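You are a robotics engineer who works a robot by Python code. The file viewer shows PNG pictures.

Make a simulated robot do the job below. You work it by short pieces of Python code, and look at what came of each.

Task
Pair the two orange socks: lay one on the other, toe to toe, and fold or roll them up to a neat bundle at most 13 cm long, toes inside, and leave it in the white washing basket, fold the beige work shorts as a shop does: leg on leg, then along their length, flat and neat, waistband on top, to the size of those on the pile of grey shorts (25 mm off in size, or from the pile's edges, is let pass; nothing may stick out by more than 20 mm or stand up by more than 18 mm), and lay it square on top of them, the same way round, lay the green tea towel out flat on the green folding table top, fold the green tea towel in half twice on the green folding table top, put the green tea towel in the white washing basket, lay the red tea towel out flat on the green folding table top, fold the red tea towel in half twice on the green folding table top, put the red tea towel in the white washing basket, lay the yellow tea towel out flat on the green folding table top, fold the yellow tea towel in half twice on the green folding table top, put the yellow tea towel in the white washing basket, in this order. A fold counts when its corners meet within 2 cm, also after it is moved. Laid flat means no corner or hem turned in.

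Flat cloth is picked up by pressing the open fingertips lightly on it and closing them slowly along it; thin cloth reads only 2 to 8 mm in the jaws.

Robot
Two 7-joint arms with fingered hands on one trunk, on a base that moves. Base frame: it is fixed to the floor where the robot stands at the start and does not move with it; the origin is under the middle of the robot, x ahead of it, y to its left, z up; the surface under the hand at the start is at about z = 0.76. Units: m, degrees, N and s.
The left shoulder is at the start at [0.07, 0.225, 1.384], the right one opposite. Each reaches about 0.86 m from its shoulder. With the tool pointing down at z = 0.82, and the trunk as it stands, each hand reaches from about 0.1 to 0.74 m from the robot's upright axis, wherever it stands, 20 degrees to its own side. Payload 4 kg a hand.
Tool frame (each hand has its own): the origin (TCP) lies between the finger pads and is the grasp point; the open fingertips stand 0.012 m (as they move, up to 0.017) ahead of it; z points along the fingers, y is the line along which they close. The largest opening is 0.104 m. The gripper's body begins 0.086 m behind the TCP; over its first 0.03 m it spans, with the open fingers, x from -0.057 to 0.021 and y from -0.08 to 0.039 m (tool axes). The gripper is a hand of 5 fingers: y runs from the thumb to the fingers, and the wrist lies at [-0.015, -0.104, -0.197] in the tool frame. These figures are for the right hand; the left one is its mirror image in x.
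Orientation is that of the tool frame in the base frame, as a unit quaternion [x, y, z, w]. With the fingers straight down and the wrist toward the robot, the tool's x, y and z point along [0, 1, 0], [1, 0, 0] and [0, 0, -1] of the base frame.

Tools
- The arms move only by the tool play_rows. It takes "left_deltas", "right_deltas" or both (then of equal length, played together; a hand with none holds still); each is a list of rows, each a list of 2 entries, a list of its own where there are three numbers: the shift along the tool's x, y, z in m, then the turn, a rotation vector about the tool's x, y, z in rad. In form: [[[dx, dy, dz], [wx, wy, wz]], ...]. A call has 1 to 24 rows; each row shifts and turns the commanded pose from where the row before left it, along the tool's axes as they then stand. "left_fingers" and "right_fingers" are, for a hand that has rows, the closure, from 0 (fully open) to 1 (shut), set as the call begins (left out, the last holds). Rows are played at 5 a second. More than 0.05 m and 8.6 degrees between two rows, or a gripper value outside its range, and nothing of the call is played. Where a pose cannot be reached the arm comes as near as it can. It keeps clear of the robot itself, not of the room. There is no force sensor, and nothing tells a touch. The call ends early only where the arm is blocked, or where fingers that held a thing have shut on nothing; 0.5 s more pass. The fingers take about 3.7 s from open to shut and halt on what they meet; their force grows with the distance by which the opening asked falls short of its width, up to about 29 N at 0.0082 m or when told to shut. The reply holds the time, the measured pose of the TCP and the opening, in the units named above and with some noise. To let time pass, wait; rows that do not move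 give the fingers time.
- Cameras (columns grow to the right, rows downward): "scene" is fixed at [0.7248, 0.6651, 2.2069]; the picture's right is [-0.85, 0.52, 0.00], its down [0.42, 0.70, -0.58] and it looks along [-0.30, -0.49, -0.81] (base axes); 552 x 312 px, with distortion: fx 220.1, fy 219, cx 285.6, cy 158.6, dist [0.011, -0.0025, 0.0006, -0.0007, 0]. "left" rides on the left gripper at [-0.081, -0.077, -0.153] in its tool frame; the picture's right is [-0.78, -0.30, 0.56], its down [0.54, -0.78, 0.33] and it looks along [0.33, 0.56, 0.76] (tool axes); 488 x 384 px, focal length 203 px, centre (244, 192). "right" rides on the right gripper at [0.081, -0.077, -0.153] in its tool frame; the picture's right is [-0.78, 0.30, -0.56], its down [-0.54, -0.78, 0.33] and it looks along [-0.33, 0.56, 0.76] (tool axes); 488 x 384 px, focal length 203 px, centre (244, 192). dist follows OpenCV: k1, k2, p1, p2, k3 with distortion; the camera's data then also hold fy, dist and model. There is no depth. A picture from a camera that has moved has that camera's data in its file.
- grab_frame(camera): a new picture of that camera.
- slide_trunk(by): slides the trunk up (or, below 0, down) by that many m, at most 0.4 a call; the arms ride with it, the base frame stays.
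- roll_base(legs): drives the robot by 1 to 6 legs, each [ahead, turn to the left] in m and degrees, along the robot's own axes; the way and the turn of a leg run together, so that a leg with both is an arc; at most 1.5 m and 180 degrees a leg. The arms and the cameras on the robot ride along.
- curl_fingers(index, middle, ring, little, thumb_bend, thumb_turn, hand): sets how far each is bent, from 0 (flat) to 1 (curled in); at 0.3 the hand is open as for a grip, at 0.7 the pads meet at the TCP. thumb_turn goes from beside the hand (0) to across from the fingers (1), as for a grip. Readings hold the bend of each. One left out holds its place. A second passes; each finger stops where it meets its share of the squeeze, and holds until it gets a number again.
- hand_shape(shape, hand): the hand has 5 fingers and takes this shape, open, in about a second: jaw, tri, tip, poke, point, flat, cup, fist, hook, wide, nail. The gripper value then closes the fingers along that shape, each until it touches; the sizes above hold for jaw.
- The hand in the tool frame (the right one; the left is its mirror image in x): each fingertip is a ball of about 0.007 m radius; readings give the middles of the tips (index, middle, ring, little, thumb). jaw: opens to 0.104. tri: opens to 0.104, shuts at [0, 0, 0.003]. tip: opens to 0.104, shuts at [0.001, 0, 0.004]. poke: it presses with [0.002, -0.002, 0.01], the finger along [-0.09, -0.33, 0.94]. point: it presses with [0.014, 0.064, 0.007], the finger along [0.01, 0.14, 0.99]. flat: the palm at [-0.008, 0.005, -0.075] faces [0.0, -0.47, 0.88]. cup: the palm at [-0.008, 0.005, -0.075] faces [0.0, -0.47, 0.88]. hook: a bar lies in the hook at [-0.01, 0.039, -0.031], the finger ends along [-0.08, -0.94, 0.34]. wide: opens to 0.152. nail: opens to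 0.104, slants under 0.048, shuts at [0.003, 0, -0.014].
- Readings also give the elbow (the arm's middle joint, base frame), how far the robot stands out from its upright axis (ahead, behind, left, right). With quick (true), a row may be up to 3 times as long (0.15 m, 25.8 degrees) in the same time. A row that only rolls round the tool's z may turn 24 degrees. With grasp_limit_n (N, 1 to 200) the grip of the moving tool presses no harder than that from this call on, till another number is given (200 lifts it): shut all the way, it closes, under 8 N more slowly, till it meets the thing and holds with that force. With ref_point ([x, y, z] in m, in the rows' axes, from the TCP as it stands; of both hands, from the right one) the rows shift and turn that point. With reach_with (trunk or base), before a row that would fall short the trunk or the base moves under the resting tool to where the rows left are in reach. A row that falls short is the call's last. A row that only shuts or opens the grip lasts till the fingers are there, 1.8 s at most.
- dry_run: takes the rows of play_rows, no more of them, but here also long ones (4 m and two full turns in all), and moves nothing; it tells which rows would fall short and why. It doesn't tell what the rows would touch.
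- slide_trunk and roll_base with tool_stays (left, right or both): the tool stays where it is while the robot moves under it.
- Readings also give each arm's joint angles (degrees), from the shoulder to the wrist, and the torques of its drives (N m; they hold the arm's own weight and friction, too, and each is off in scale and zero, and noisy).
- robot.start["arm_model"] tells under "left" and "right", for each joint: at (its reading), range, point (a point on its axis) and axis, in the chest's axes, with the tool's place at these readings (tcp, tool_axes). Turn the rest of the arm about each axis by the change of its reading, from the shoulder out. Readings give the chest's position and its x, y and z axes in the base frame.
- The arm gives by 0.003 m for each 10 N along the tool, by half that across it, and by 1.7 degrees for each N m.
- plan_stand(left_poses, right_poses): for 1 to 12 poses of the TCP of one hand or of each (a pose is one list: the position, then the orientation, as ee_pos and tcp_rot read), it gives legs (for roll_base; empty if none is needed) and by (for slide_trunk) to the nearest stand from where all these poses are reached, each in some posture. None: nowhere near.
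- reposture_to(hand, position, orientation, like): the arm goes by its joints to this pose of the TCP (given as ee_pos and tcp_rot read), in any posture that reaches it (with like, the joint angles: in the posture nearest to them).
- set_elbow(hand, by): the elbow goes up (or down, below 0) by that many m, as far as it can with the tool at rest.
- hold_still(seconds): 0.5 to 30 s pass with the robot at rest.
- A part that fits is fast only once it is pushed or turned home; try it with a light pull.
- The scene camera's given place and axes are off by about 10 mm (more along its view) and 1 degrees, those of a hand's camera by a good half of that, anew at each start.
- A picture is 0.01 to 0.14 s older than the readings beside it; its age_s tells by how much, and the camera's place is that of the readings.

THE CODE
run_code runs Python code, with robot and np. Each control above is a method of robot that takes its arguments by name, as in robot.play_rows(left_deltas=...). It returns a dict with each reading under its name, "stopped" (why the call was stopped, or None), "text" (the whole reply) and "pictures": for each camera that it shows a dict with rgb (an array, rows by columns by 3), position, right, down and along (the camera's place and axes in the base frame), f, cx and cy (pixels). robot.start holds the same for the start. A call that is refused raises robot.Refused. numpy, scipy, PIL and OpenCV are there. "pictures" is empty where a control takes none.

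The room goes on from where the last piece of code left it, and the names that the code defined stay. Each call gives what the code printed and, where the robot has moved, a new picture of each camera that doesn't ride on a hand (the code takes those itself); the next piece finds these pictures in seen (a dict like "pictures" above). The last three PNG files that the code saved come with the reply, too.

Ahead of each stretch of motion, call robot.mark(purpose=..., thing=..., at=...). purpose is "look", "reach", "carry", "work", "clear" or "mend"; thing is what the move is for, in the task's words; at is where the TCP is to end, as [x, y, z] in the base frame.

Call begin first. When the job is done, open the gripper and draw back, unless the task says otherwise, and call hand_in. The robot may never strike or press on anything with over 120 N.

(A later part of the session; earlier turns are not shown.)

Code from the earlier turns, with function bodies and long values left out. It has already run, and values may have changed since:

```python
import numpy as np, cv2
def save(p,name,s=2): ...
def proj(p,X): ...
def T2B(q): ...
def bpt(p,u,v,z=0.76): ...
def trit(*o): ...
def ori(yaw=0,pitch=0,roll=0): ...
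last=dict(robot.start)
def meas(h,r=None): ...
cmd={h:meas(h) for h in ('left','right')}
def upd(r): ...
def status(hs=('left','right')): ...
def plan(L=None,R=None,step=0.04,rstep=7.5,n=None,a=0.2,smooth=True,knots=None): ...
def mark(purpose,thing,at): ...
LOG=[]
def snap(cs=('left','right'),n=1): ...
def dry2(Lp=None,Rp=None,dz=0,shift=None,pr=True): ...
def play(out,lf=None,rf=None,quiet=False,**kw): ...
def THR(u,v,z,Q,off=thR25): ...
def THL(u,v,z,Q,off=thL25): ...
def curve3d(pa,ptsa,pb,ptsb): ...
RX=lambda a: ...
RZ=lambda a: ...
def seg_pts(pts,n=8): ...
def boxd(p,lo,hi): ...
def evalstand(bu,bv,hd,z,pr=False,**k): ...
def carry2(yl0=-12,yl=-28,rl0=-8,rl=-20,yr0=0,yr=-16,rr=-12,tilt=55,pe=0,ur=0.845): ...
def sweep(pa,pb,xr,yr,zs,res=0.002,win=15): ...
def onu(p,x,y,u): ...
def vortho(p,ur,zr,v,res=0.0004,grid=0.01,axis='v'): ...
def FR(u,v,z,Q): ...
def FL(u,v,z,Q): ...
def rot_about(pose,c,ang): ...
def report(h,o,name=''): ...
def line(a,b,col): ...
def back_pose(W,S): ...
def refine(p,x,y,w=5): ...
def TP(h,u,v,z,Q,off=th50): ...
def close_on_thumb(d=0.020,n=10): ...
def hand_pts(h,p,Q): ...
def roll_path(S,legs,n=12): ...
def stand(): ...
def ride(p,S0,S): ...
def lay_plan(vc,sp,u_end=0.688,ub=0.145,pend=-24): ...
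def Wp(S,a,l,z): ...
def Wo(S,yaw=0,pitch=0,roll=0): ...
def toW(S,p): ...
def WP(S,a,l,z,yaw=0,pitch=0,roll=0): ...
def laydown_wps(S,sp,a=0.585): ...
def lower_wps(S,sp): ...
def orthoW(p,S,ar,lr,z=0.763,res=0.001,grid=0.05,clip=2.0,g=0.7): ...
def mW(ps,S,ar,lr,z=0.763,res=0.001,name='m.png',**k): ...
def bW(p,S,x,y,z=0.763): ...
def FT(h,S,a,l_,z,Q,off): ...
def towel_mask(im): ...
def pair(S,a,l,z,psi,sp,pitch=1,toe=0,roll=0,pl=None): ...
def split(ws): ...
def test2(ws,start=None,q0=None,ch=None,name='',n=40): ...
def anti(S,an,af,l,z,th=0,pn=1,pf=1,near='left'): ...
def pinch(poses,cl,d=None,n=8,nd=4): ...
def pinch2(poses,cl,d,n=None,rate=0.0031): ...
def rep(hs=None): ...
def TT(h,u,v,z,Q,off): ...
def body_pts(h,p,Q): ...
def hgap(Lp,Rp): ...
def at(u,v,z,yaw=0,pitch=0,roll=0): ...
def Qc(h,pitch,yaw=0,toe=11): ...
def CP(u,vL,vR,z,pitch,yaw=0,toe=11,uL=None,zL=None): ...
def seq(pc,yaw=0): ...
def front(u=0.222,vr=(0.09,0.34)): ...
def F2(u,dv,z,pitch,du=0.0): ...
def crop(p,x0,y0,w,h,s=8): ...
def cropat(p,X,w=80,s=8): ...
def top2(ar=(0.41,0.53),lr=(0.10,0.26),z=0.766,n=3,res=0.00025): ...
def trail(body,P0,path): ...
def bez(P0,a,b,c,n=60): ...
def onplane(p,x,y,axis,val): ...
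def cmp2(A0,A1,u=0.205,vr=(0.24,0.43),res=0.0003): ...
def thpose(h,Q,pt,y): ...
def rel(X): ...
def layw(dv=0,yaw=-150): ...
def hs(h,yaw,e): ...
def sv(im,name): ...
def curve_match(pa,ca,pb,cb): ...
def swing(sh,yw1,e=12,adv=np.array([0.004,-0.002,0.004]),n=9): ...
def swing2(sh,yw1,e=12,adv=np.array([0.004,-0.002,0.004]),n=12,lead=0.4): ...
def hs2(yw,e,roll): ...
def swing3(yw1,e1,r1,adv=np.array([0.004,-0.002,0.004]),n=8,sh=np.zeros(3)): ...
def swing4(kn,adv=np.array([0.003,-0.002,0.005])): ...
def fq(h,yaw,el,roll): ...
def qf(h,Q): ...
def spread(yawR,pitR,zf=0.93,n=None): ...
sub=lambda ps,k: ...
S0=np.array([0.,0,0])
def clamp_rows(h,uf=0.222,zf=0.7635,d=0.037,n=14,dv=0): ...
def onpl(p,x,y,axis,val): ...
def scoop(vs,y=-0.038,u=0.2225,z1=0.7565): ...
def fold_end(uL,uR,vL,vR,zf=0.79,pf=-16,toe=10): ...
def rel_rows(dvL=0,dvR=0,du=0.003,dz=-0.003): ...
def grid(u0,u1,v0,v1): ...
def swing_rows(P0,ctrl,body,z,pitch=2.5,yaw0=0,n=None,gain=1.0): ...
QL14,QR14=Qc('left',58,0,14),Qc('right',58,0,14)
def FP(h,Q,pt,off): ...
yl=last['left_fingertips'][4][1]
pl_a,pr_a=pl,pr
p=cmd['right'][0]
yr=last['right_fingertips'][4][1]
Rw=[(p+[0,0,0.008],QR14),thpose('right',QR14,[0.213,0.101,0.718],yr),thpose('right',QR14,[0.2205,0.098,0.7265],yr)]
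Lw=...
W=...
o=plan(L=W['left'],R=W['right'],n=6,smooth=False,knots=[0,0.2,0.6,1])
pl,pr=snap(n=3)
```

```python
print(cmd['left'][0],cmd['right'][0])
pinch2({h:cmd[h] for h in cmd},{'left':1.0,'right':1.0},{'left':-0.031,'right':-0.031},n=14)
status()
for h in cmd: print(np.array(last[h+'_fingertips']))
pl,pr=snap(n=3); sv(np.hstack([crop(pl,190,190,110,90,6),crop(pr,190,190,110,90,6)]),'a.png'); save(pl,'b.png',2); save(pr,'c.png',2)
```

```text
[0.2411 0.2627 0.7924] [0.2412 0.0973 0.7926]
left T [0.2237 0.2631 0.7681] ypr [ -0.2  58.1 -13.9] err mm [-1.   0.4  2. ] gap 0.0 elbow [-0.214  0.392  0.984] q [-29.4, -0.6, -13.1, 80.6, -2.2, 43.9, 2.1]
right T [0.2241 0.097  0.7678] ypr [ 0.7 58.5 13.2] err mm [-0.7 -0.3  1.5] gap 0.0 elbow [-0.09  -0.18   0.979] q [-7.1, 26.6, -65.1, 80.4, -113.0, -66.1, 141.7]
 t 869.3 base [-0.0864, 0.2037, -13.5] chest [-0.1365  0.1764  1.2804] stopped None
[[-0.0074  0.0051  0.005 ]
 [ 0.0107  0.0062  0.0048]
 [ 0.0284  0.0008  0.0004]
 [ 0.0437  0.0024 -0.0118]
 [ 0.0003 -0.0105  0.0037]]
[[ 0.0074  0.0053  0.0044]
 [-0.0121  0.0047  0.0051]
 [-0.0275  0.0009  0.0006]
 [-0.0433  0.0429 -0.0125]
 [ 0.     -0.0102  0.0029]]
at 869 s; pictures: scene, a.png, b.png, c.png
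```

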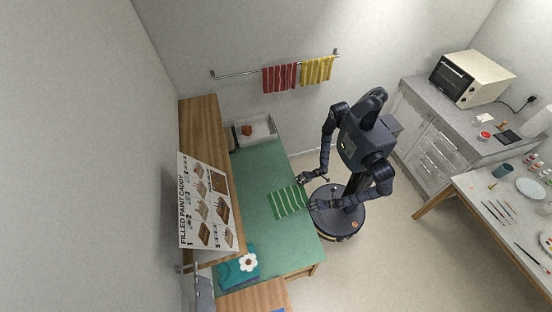

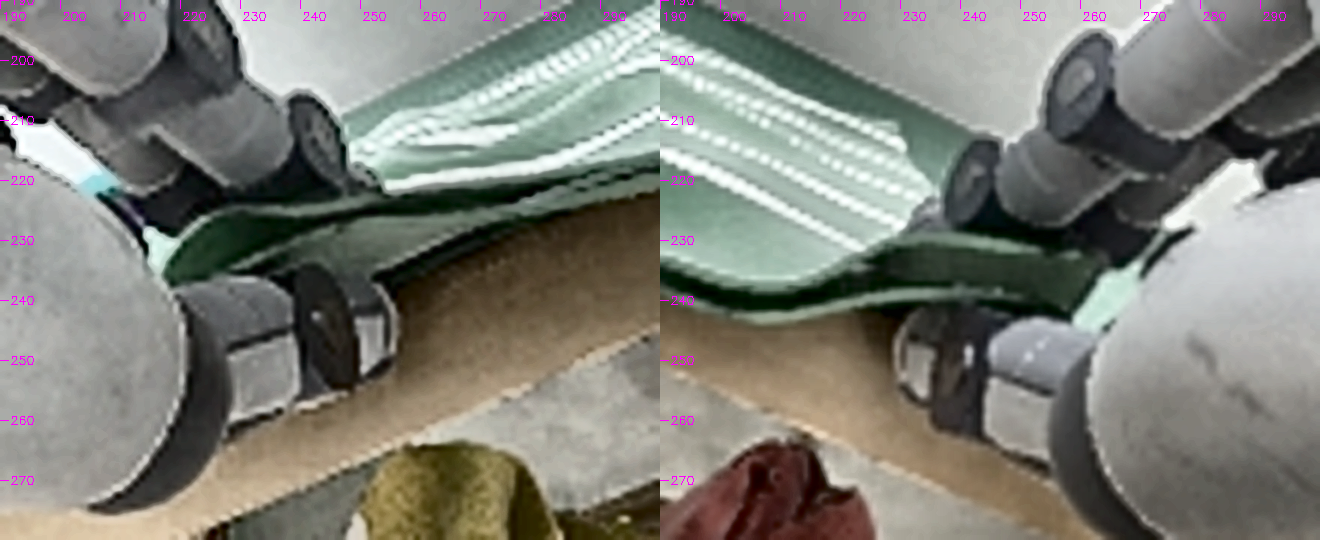

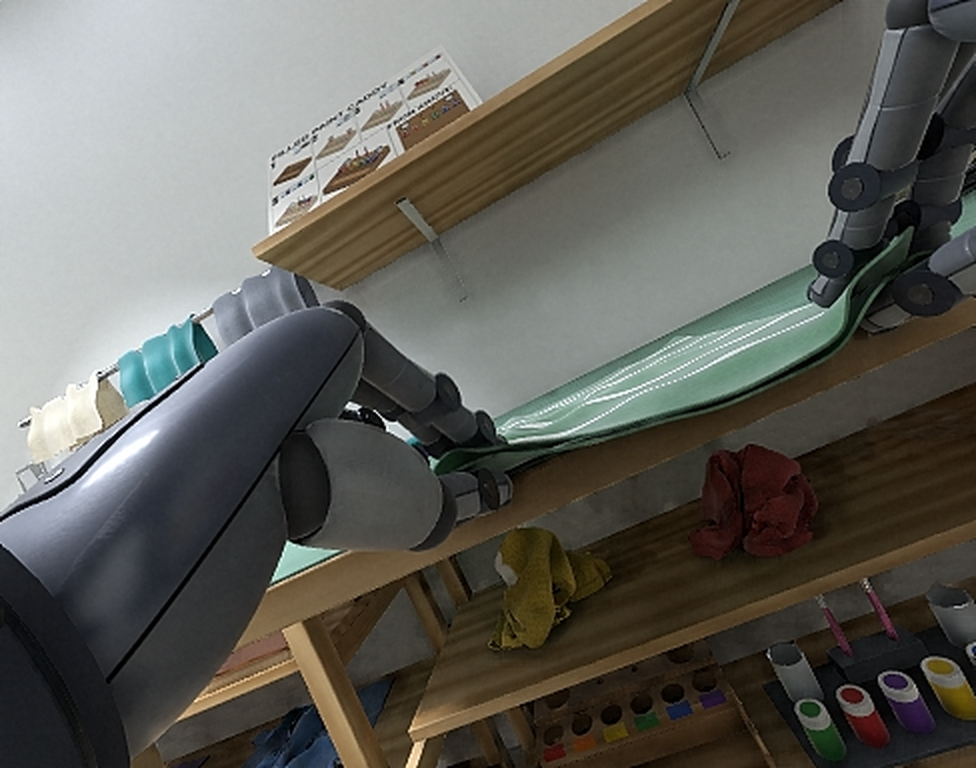

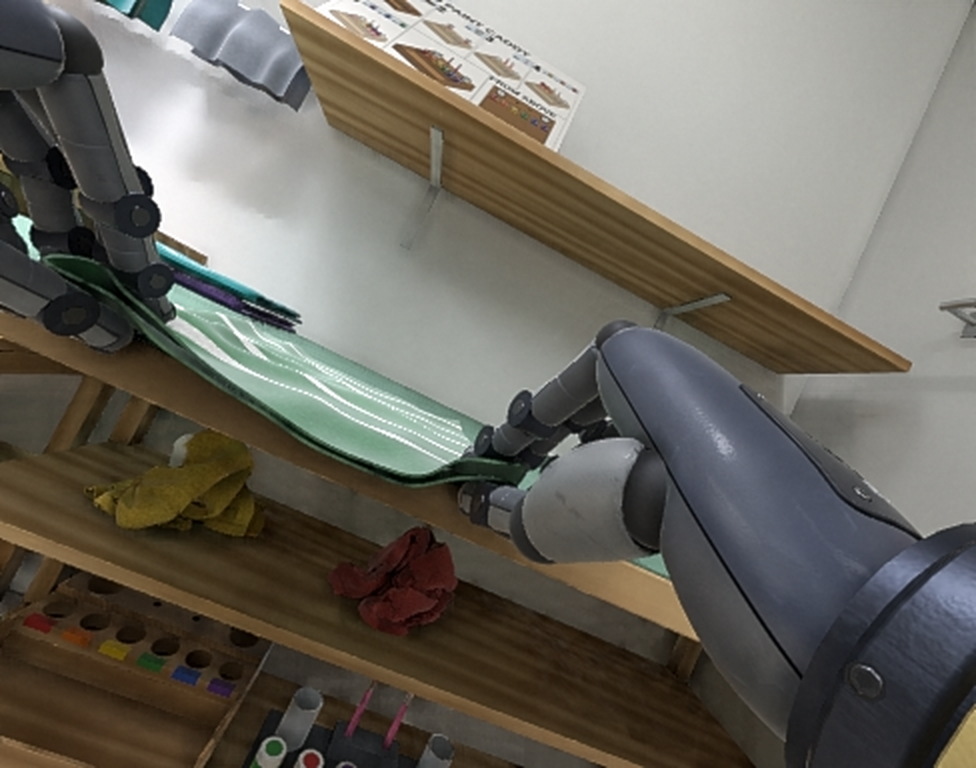

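```python
vL,vR=0.263,0.097
wp=[(0.228,0.783,55),(0.275,0.833,36),(0.340,0.872,10)]
W=[CP(u,vL+dv,vR+dv,z,p,toe=14) for (u,z,p),dv in zip(wp,(0,0.003,0.007))]
o=plan(L=[w[0] for w in W],R=[w[1] for w in W],step=0.022)
print(len(o['left']),hgap(o['left'],o['right']))
mark('work','green tea towel',[0.34,0.104,0.872])
if dry2(o['left'],o['right']): play(o)
pl,pr=snap(n=4); ps,=snap(['scene'],n=6)
mW([pl,pr],S0,(0.30,0.54),(0.03,0.35),res=0.0005,grid=0.02,z=0.765); save(pl,'a.png',2); save(pr,'b.png',2)
```

```text
11 0.039858390278749364
   every row is in reach
left T [0.3392 0.2698 0.8728] ypr [ -0.1  10.3 -14. ] err mm [-0.8 -0.2  0.8] gap 0.0 elbow [-0.077  0.433  0.951] q [-4.7, 6.6, -18.6, 116.8, 0.5, -61.2, 23.9]
right T [0.3391 0.1038 0.8721] ypr [ 0.1 10.1 13.8] err mm [-0.9 -0.2  0.1] gap 0.0 elbow [ 0.026 -0.211  1.007] q [15.3, 32.5, -50.5, 116.6, -1.9, -63.4, 66.2]
 t 872.1 base [-0.0864, 0.2037, -13.5] chest [-0.136   0.1765  1.2802] stopped None
at 873 s; pictures: scene, m.png, a.png, b.png
```

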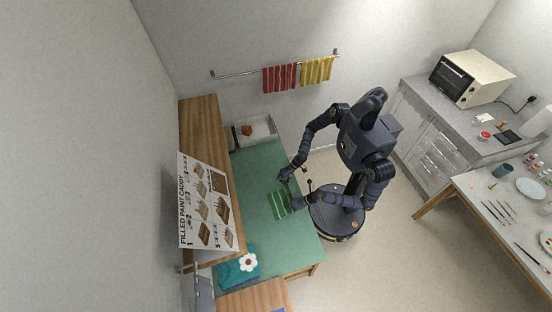

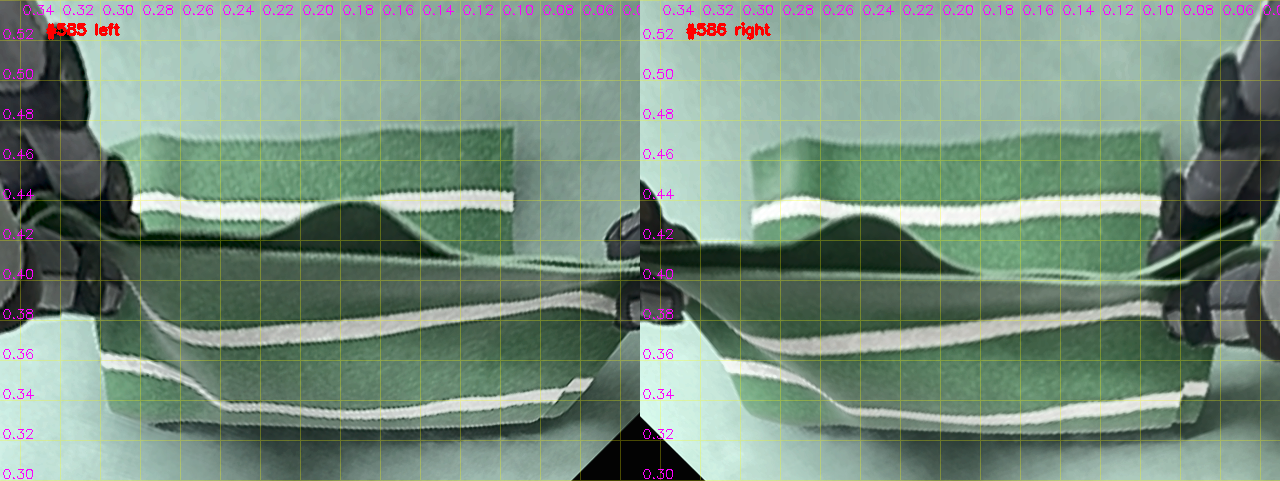

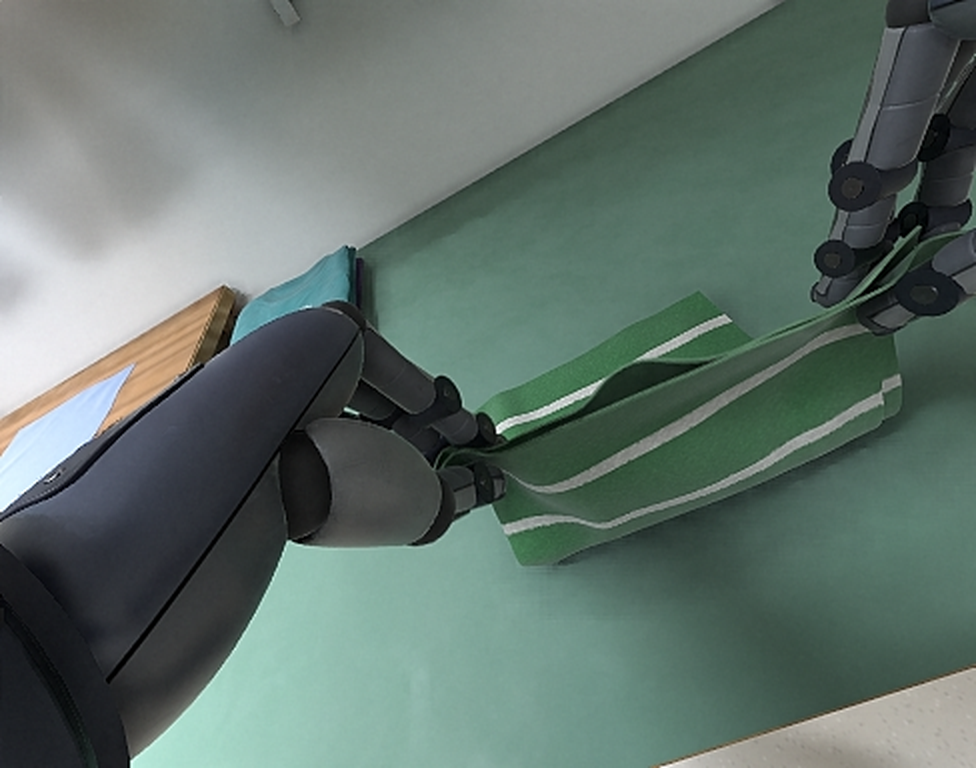

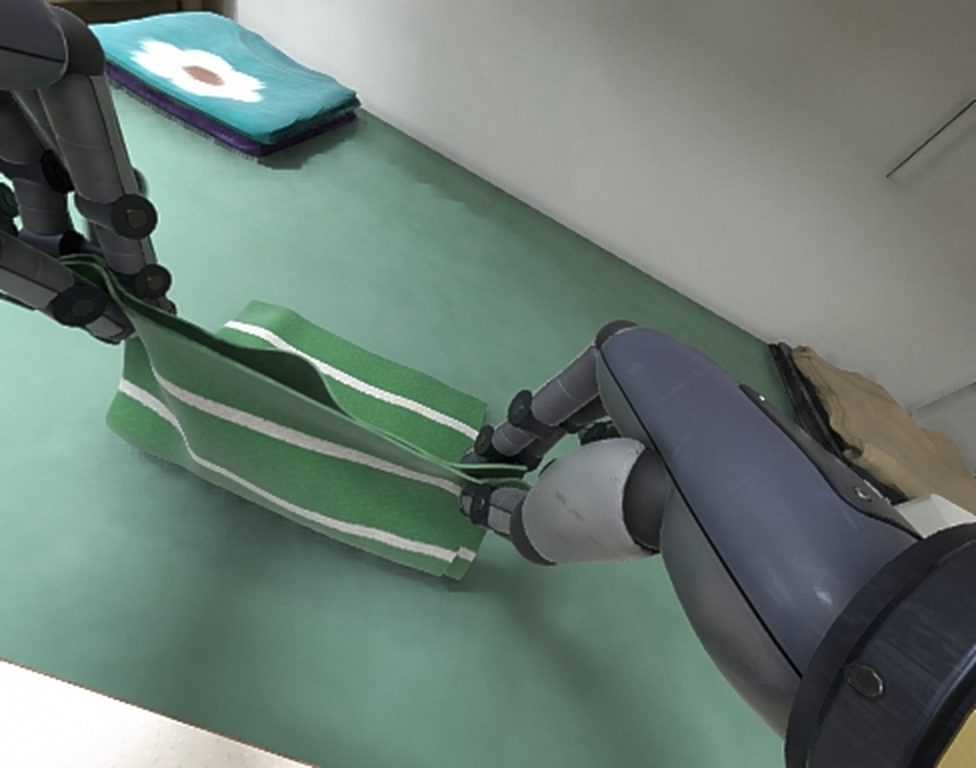

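```python
sv(np.hstack([crop(LOG[564],0,150,110,110,6)]),'c.png') if False else None
Lw=[];Rw=[]
for s,z,p in ((0.5,0.853,-6),(0.86,0.815,-18),(1,0.792,-16)):
    Lw.append((np.array([0.340+(0.430-0.340)*s,0.270+(0.281-0.270)*s,z]),Qc('left',p,0,14))); Rw.append((np.array([0.340+(0.436-0.340)*s,0.104+(0.115-0.104)*s,z]),Qc('right',p,0,14)))
o=plan(L=Lw,R=Rw,step=0.02)
print(len(o['left']),hgap(o['left'],o['right']))
mark('work','green tea towel',Rw[-1][0])
if dry2(o['left'],o['right']): play(o)
pl,pr=snap(n=4)
mW([pl,pr],S0,(0.30,0.54),(0.03,0.35),res=0.0005,grid=0.02,z=0.768); save(pl,'a.png',2); save(pr,'b.png',2)
```

```text
10 0.04014693344973378
   every row is in reach
left T [0.4294 0.2809 0.7922] ypr [ -0.2 -16.1 -14.1] err mm [-0.6 -0.1  0.2] gap 0.0 elbow [0.096 0.467 1.001] q [27.6, 12.8, -31.2, 75.1, 25.6, -69.2, 30.9]
right T [0.4357 0.1149 0.7924] ypr [ -0.  -16.1  13.7] err mm [-0.3 -0.1  0.4] gap 0.0 elbow [ 0.137 -0.128  1.03 ] q [36.3, 17.2, -49.9, 72.9, 32.4, -64.1, 45.8]
 t 875.1 base [-0.0864, 0.2037, -13.5] chest [-0.1356  0.1765  1.2799] stopped None
at 875 s; pictures: scene, m.png, a.png, b.png
```

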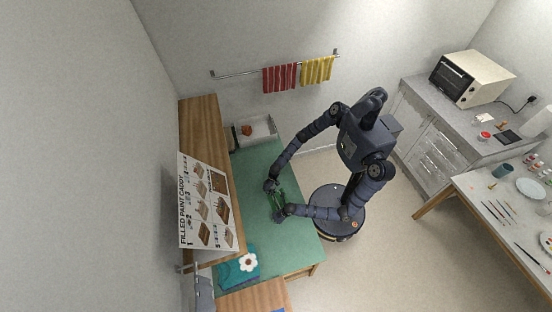

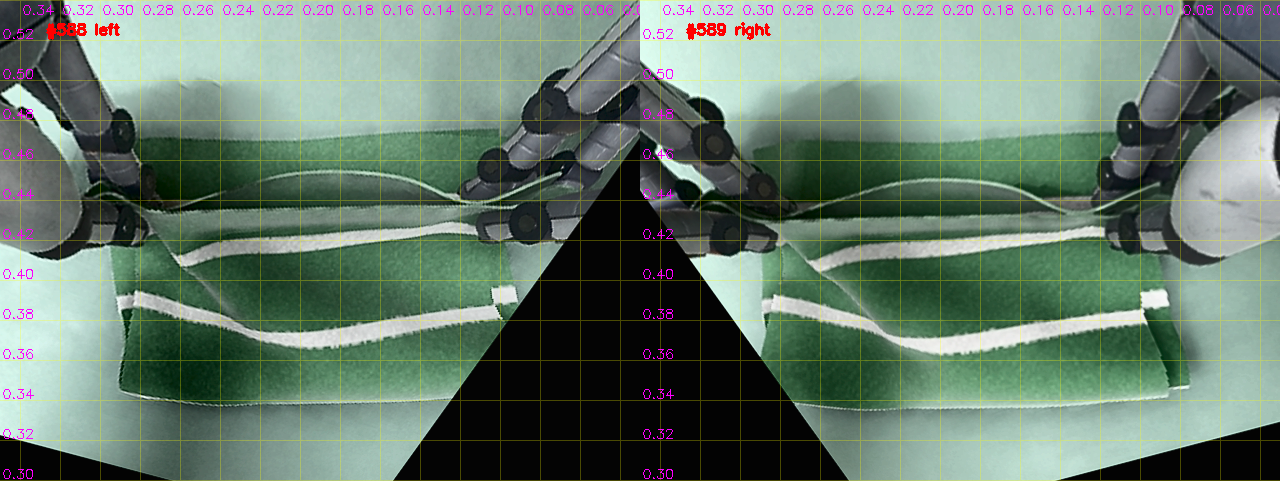

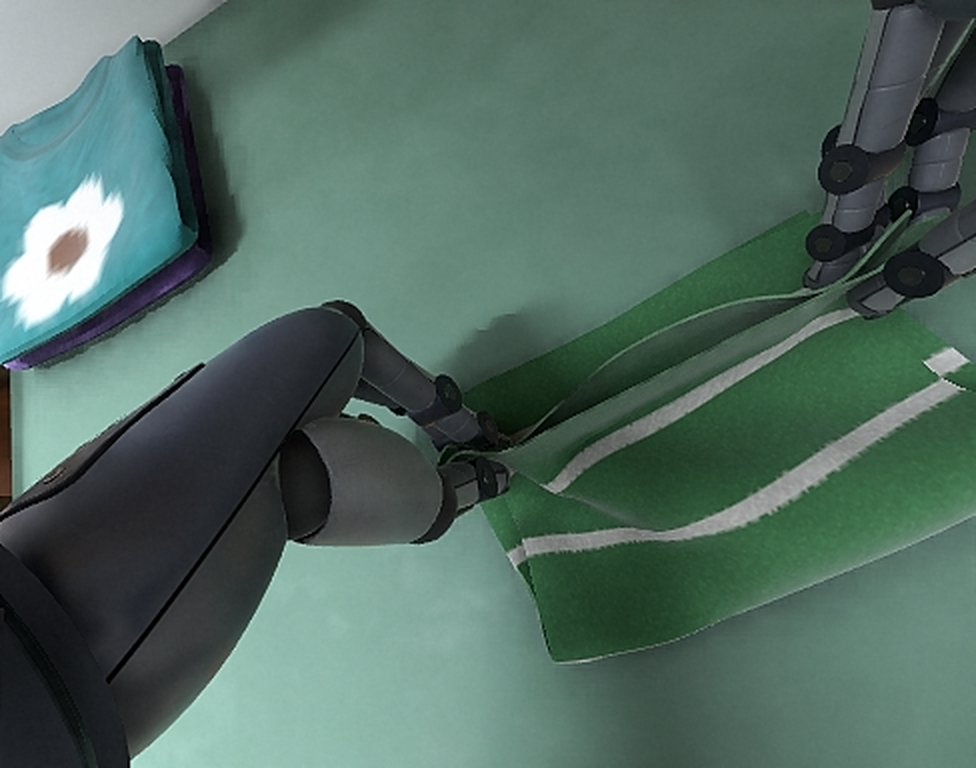

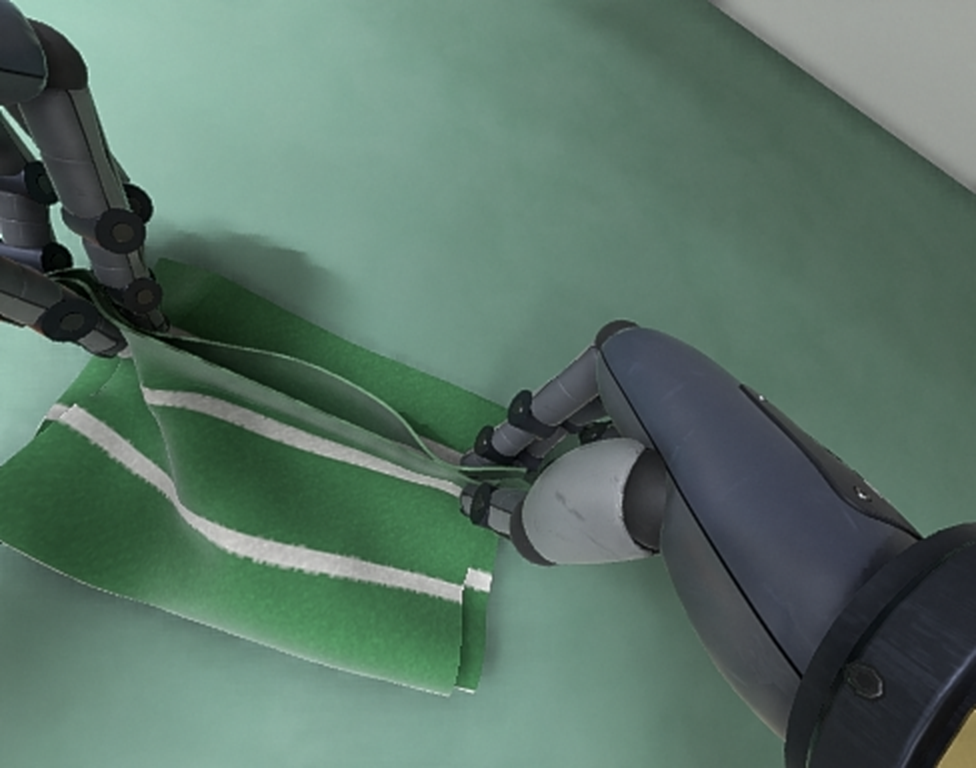

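```python
(pL,QL),(pR,QR)=cmd['left'],cmd['right']
o=plan(L=[(pL+[0.001,0.001,-0.002],QL)],R=[(pR+[0.005,-0.003,-0.002],QR)],n=2)
if dry2(o['left'],o['right']): play(o,quiet=True)
(pL,QL),(pR,QR)=cmd['left'],cmd['right']
Lw=[(pL+[0.002,0,0.005],QL),(pL+[0.016,0,0.010],Qc('left',-12,0,14)),(pL+[0.014,0.006,0.05],Qc('left',-6,0,13))]
Rw=[(pR+[0.002,0,0.005],QR),(pR+[0.016,0,0.010],Qc('right',-12,0,14)),(pR+[0.014,-0.012,0.05],Qc('right',-6,0,13))]
o=plan(L=Lw,R=Rw,n=10,knots=[0,0.4,0.7,1])
mark('clear','green tea towel',Rw[-1][0])
if dry2(o['left'],o['right']): play(o,lf=0.5,rf=0.5)
pl,pr=snap(n=4); save(pl,'a.png',2); save(pr,'b.png',2)
mW([pl,pr],S0,(0.30,0.54),(0.03,0.35),res=0.0005,grid=0.02,z=0.770)
```

```text
every row is in reach
   every row is in reach
left T [0.4438 0.2879 0.8396] ypr [  0.  -6. -13.] err mm [-1.2 -0.1 -0.4] gap 0.0522 elbow [0.083 0.483 0.998] q [25.4, 15.6, -30.4, 86.2, 20.6, -68.2, 33.3]
right T [0.4545 0.1007 0.8401] ypr [-0.2 -6.1 13. ] err mm [-0.5  0.7  0.1] gap 0.052 elbow [ 0.129 -0.153  1.032] q [35.2, 21.6, -48.4, 83.5, 25.9, -63.6, 49.1]
 t 879.4 base [-0.0864, 0.2037, -13.5] chest [-0.1358  0.1765  1.2799] stopped None
at 879 s; pictures: scene, a.png, b.png, m.png
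```

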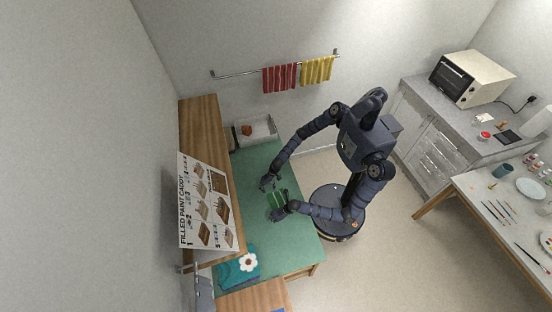

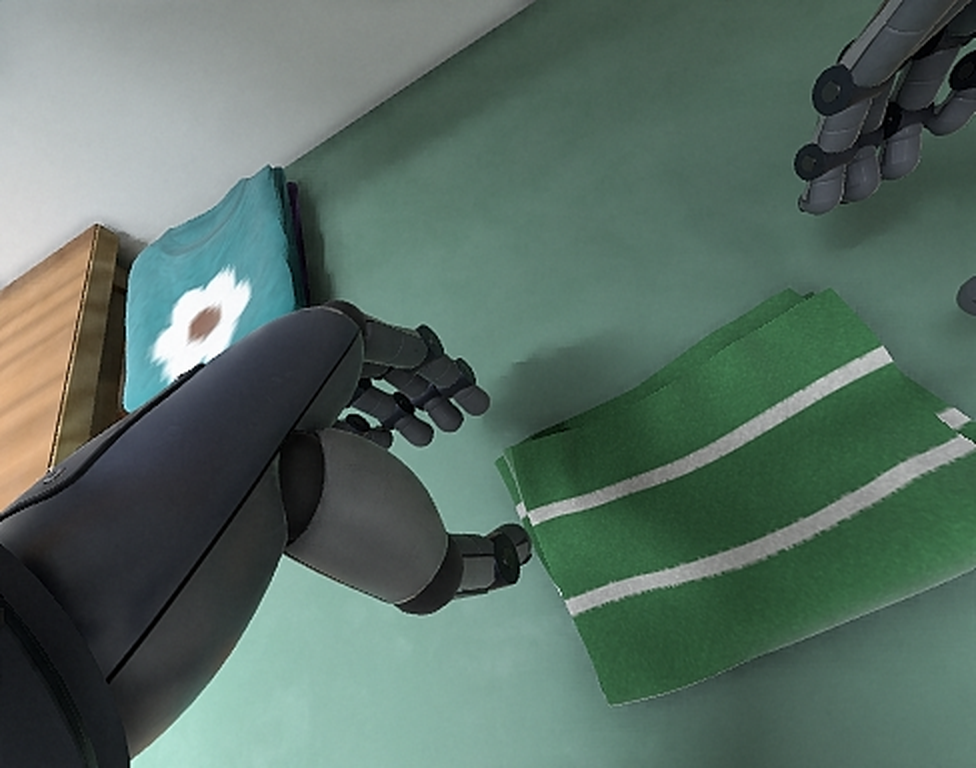

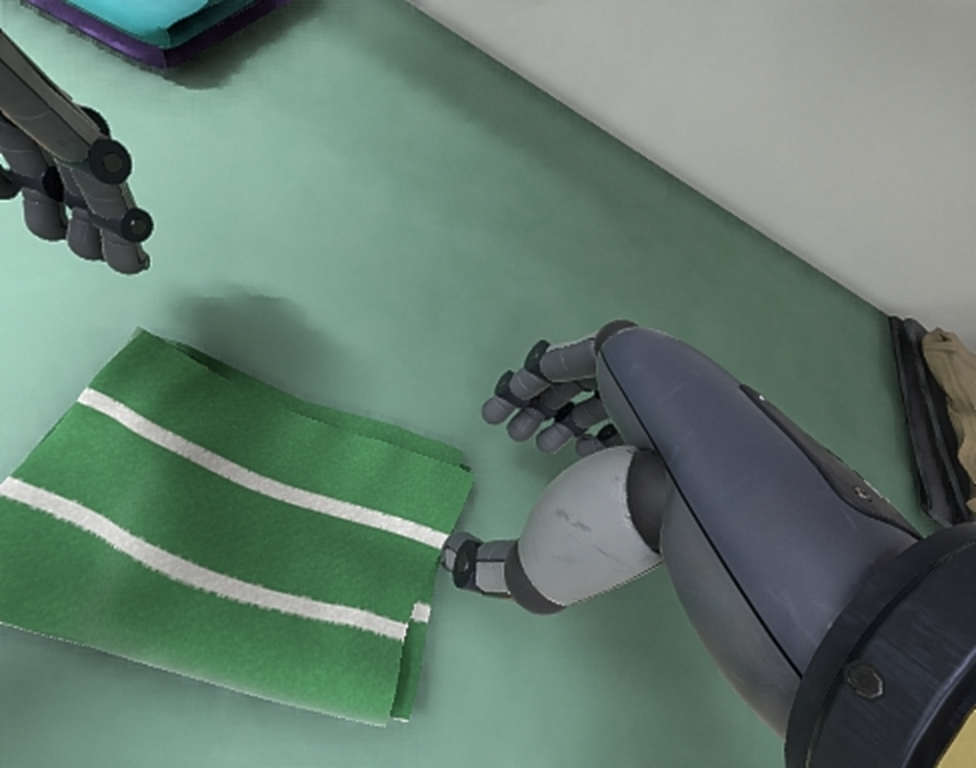

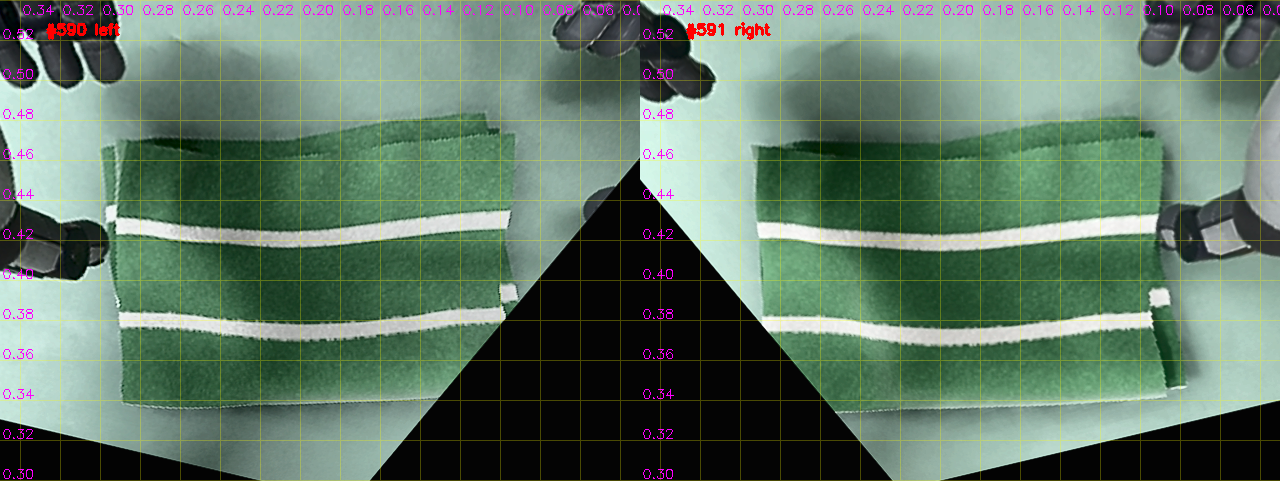

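```python
sv(np.hstack([crop(pl,380,130,50,45,14),crop(pr,205,210,50,45,14)]),'a.png')
sv(np.hstack([crop(pl,238,205,50,45,14),crop(pr,50,150,50,45,14)]),'b.png')
```

```text
at 879 s; pictures: a.png, b.png
```

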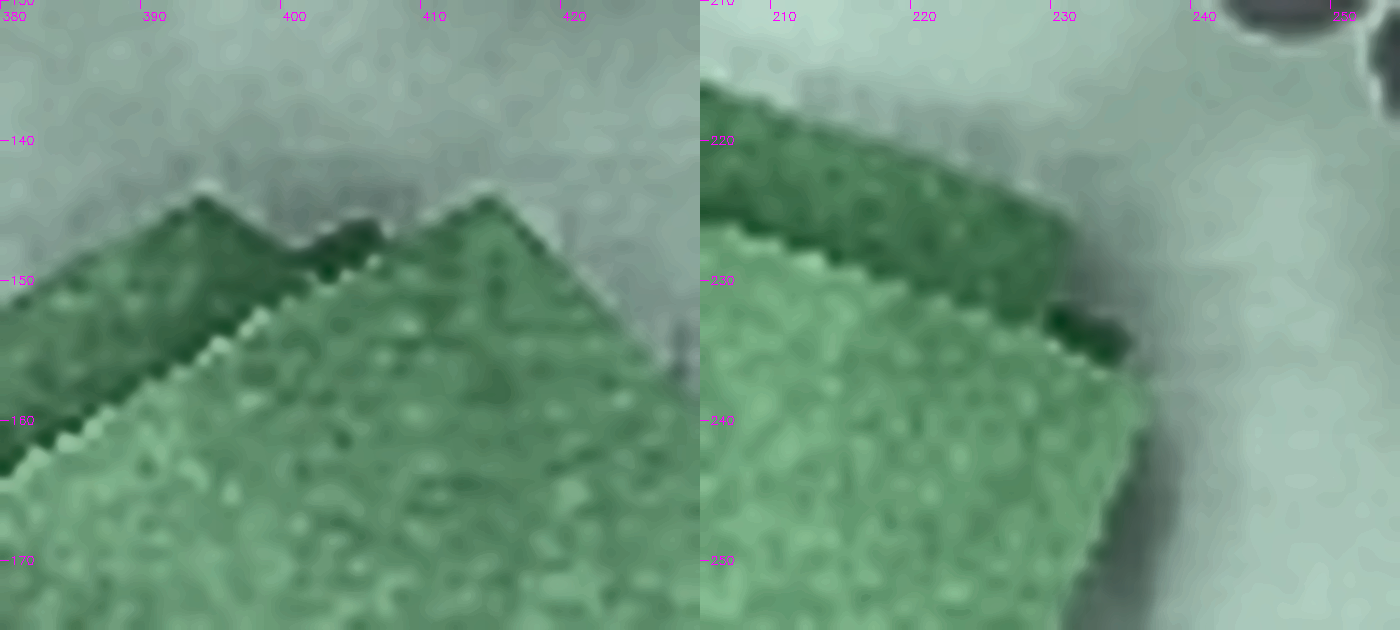

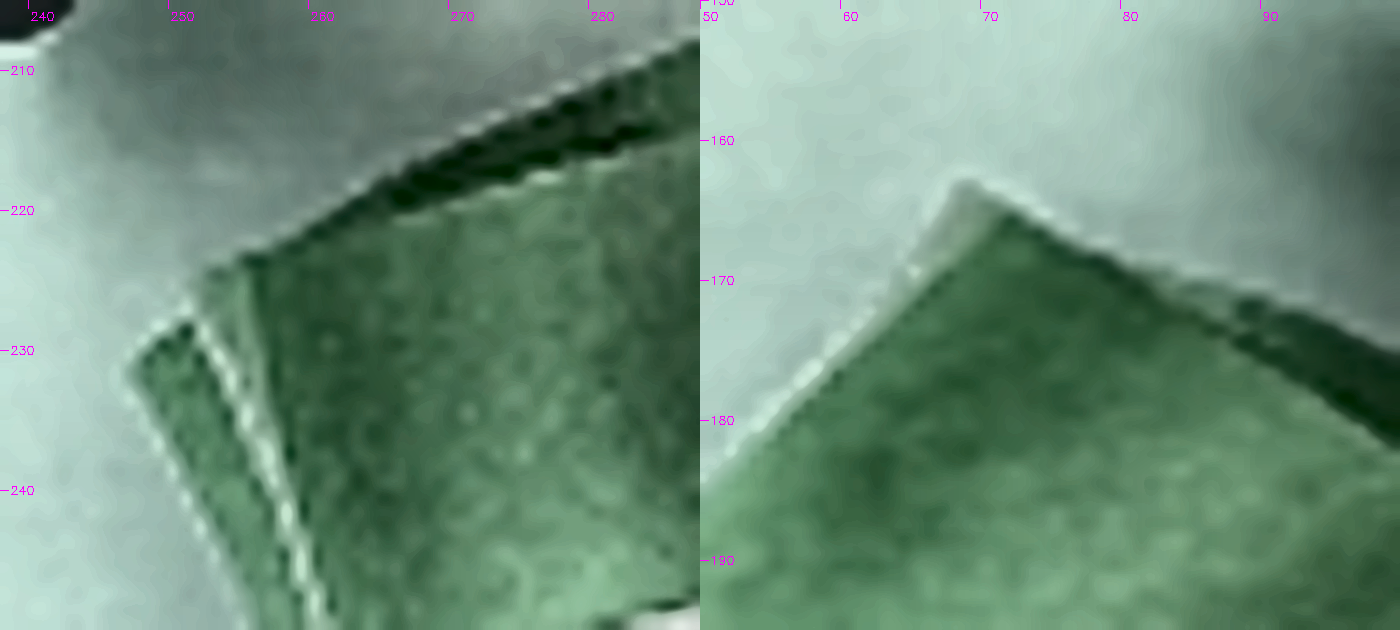

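```python
C={}
for k,(a,b) in {'top':((415,143.5),(237,237.5)),'second':((394.5,143.5),(231.5,225.5)),'third':((406.5,145.3),(236,234))}.items():
    C[k],e=trit((pl,*a),(pr,*b)); print(k,C[k],e)
import itertools
for a,b in itertools.combinations(C,2): print(a,b,np.linalg.norm(C[a]-C[b]).round(4))
print(trit((pl,252,225),(pr,69,163)),bpt(pl,247,231.5,0.768))
for i in (564,569,568): print(i,LOG[i]['cam'],np.round(proj(LOG[i],T2B([0.475,0.097,0.763]))))
```

```text
top [0.4746 0.0886 0.7636] [0.0015, 0.0015]
second [0.4883 0.0997 0.7562] [0.0014, 0.0014]
third [0.4818 0.0886 0.7512] [0.0013, 0.0013]
top second 0.0191
top third 0.0143
second third 0.0138
(array([0.4659, 0.289 , 0.7799]), [0.0009, 0.0009]) [0.4662 0.3005 0.768 ]
564 right [ 56. 113.]
569 right [224. 219.]
568 left [339. 181.]
at 879 s; pictures: none, as the robot has not moved
```

```python
ftL=np.array(last['left_fingertips']); idx=(ftL[0]+ftL[1])/2
Qd=ori(-6,-14)
print([(Qd@f).round(4) for f in ftL])
Lw=[FP('left',Qd,[0.465,0.20,0.825],idx),FP('left',Qd,[0.447,0.126,0.80],idx),FP('left',Qd,[0.447,0.122,0.778],idx),FP('left',Qd,[0.447,0.122,0.768],idx)]
Rw=[(np.array([0.42,-0.02,0.865]),Qc('right',2,0,11)),(np.array([0.37,-0.10,0.88]),Qc('right',12,0,11)),(np.array([0.35,-0.12,0.885]),Qc('right',15,0,11)),(np.array([0.345,-0.125,0.885]),Qc('right',15,0,11))]
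o=plan(L=Lw,R=Rw,n=12,knots=[0,0.35,0.68,0.86,1])
print(len(o['left']),hgap(o['left'],o['right']))
mark('work','green tea towel',Lw[-1][0])
if dry2(o['left'],o['right']):
    play({h:v[:-2] for h,v in o.items()},quiet=True); tb={h:np.array(last[h+'_joint torques']) for h in cmd}
    play({h:v[-2:] for h,v in o.items()},quiet=True); rep(['left'])
pl,pr=snap(n=3); pl_a,pr_a=pl,pr; save(pl,'a.png',2); save(pr,'b.png',2)
```

```text
[array([ 0.0304, -0.0095, -0.0114]), array([ 0.0321,  0.0081, -0.0107]), array([ 0.0348,  0.025 , -0.0083]), array([0.0431, 0.0386, 0.0033]), array([-0.0337,  0.0032,  0.0055])]
12 0.056906937111113734
   every row is in reach
left F [-2.2  1.  -4.4] dz mm 3.4 [[0.445, 0.1125, 0.7714], [0.4467, 0.1294, 0.7711], [0.3821, 0.1251, 0.7877]]
at 883 s; pictures: scene, a.png, b.png
```

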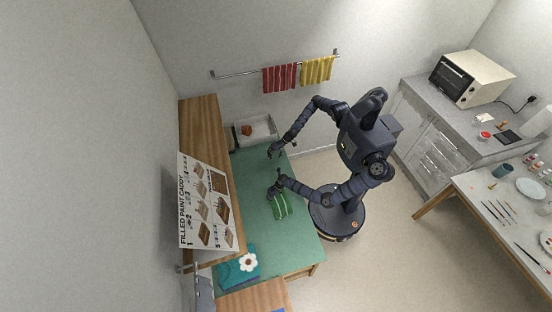

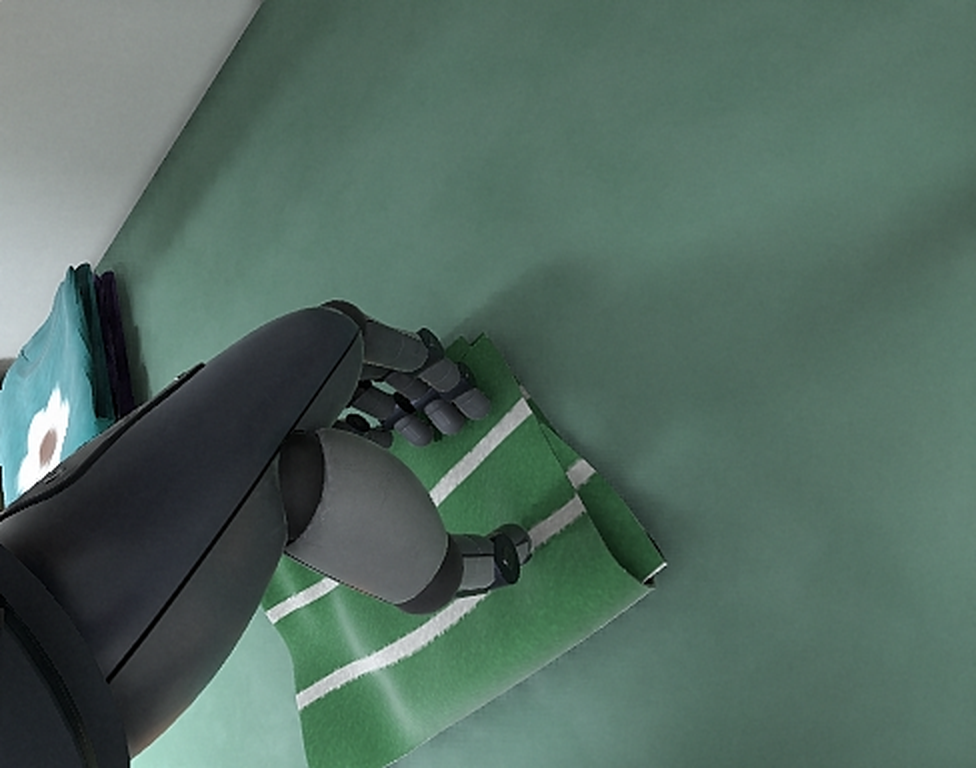

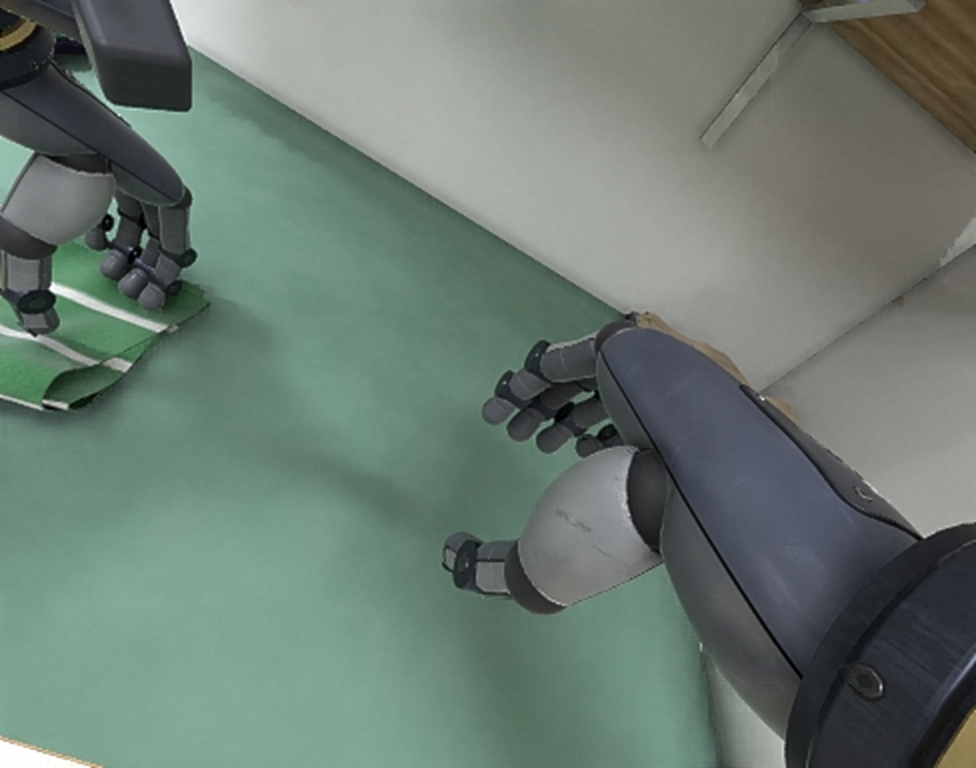

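```python
p=cmd['left'][0]
play(plan(L=[(p+[0.0115,0.003,0],Qd)],n=3),quiet=True); rep(['left'])
pl_b,pr_b=snap(n=3)
p=cmd['left'][0]; Q2=ori(0,2.5)
Lw=[(p+[0,0,0.02],Qd),(np.array([0.385,0.14,0.825]),ori(-2,-4)),(np.array([0.347,0.148,0.815]),Q2)]
o=plan(L=Lw,step=0.025)
mark('reach','green tea towel',[0.347,0.148,0.7705])
if dry2(o['left']): play(o)
pl,pr=snap(n=5)
sv(np.hstack([crop(q,65,125,50,50,9) for q in (pr_a,pr_b,pr)]),'a.png'); save(pl,'b.png',2)
mW([pl],S0,(0.30,0.52),(0.05,0.33),res=0.0004,grid=0.02,z=0.768)
```

```text
left F [ 4.2  1.6 -6.3] dz mm 3.4 [[0.4544, 0.1139, 0.7713], [0.4562, 0.1308, 0.771], [0.3916, 0.1268, 0.7878]]
   every row is in reach
left T [0.3462 0.1481 0.8148] ypr [-0.1  2.6  0.2] err mm [-0.8  0.1 -0.2] gap 0.0522 elbow [0.129 0.456 1.022] q [36.7, 12.3, -76.8, 92.4, 0.1, -79.3, 76.5]
 t 886.0 base [-0.0864, 0.2037, -13.5] chest [-0.1356  0.1762  1.281 ] stopped None
at 886 s; pictures: scene, a.png, b.png, m.png
```

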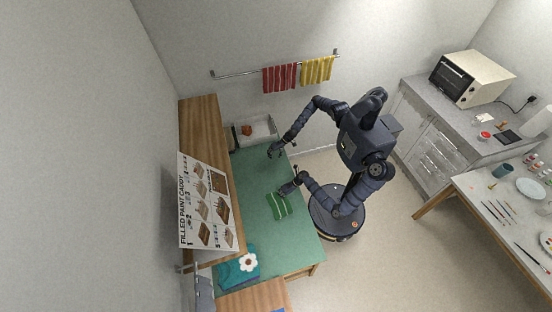

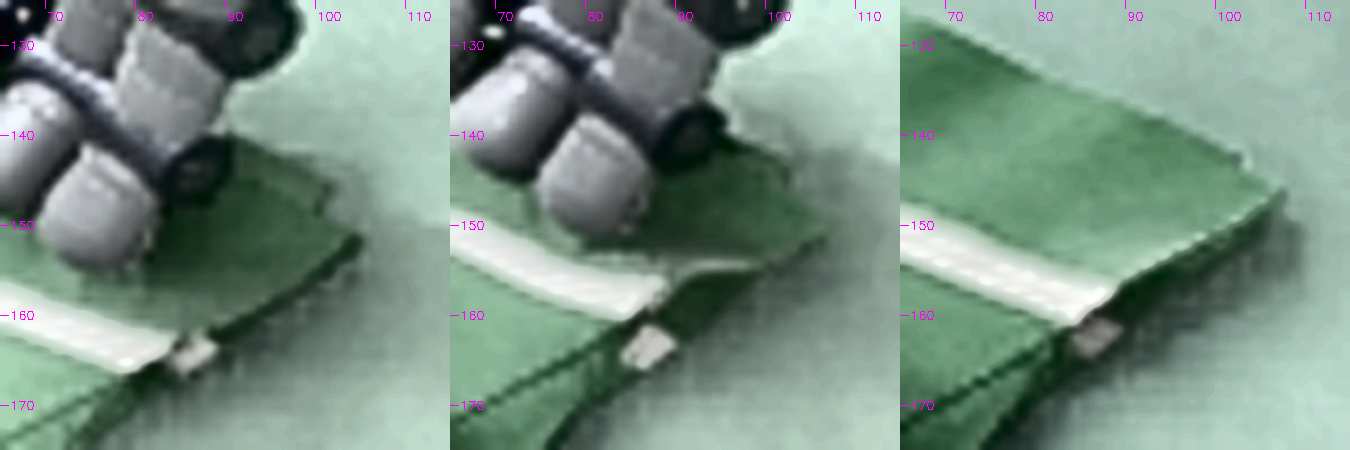

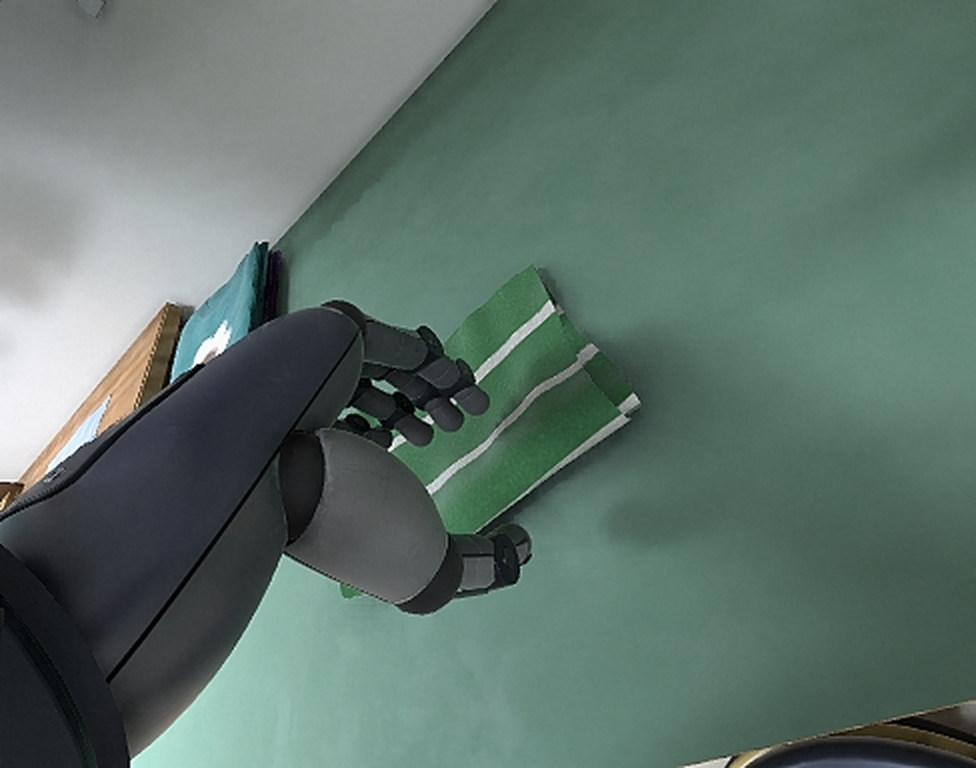

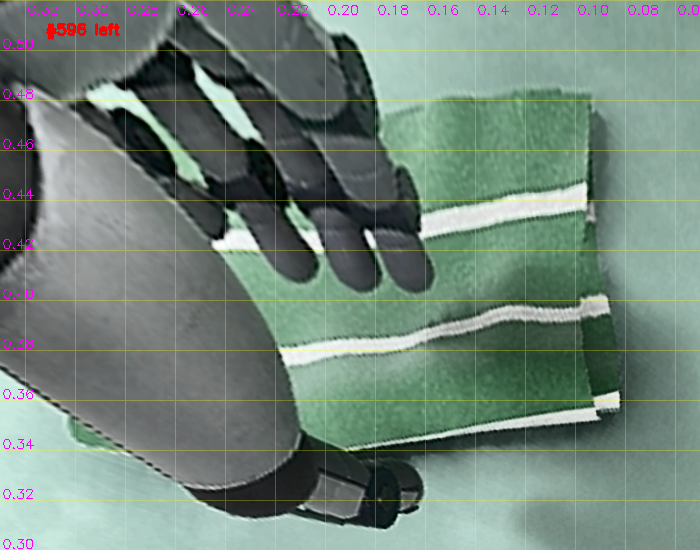

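```python
upd(robot.hold_still(seconds=1.0))
tb={h:np.array(last[h+'_joint torques']) for h in cmd}
o=plan(L=[(np.array([0.348,0.147,0.787]),Q2),(np.array([0.348,0.147,0.7715]),Q2)],n=4)
if dry2(o['left']):
    play(o,quiet=True); rep(['left'])
    pinch2({'left':cmd['left']},{'left':1.0},{'left':0.029},n=12)
    rep(['left']); print(np.array(last['left_fingertips']),last['left_finger_gap'])
pl,pr=snap(n=4); sv(crop(pl,170,130,170,150,6),'a.png'); sv(crop(pr,0,110,130,110,8),'b.png')
```

```text
every row is in reach
left F [ 0.3 -1.5 -5.4] dz mm 1.4 [[0.3813, 0.14, 0.7703], [0.3803, 0.1577, 0.7706], [0.3136, 0.1466, 0.7684]]
left F [ 3.5 -1.6 -4.9] dz mm 1.0 [[0.3762, 0.1406, 0.7699], [0.377, 0.1558, 0.771], [0.3616, 0.1454, 0.7698]]
[[-0.0058  0.0006  0.0039]
 [ 0.0094  0.0015  0.0029]
 [ 0.0284  0.0001  0.0003]
 [ 0.0429  0.0022 -0.0118]
 [-0.001  -0.0139  0.0034]] 0.0
at 891 s; pictures: scene, a.png, b.png
```

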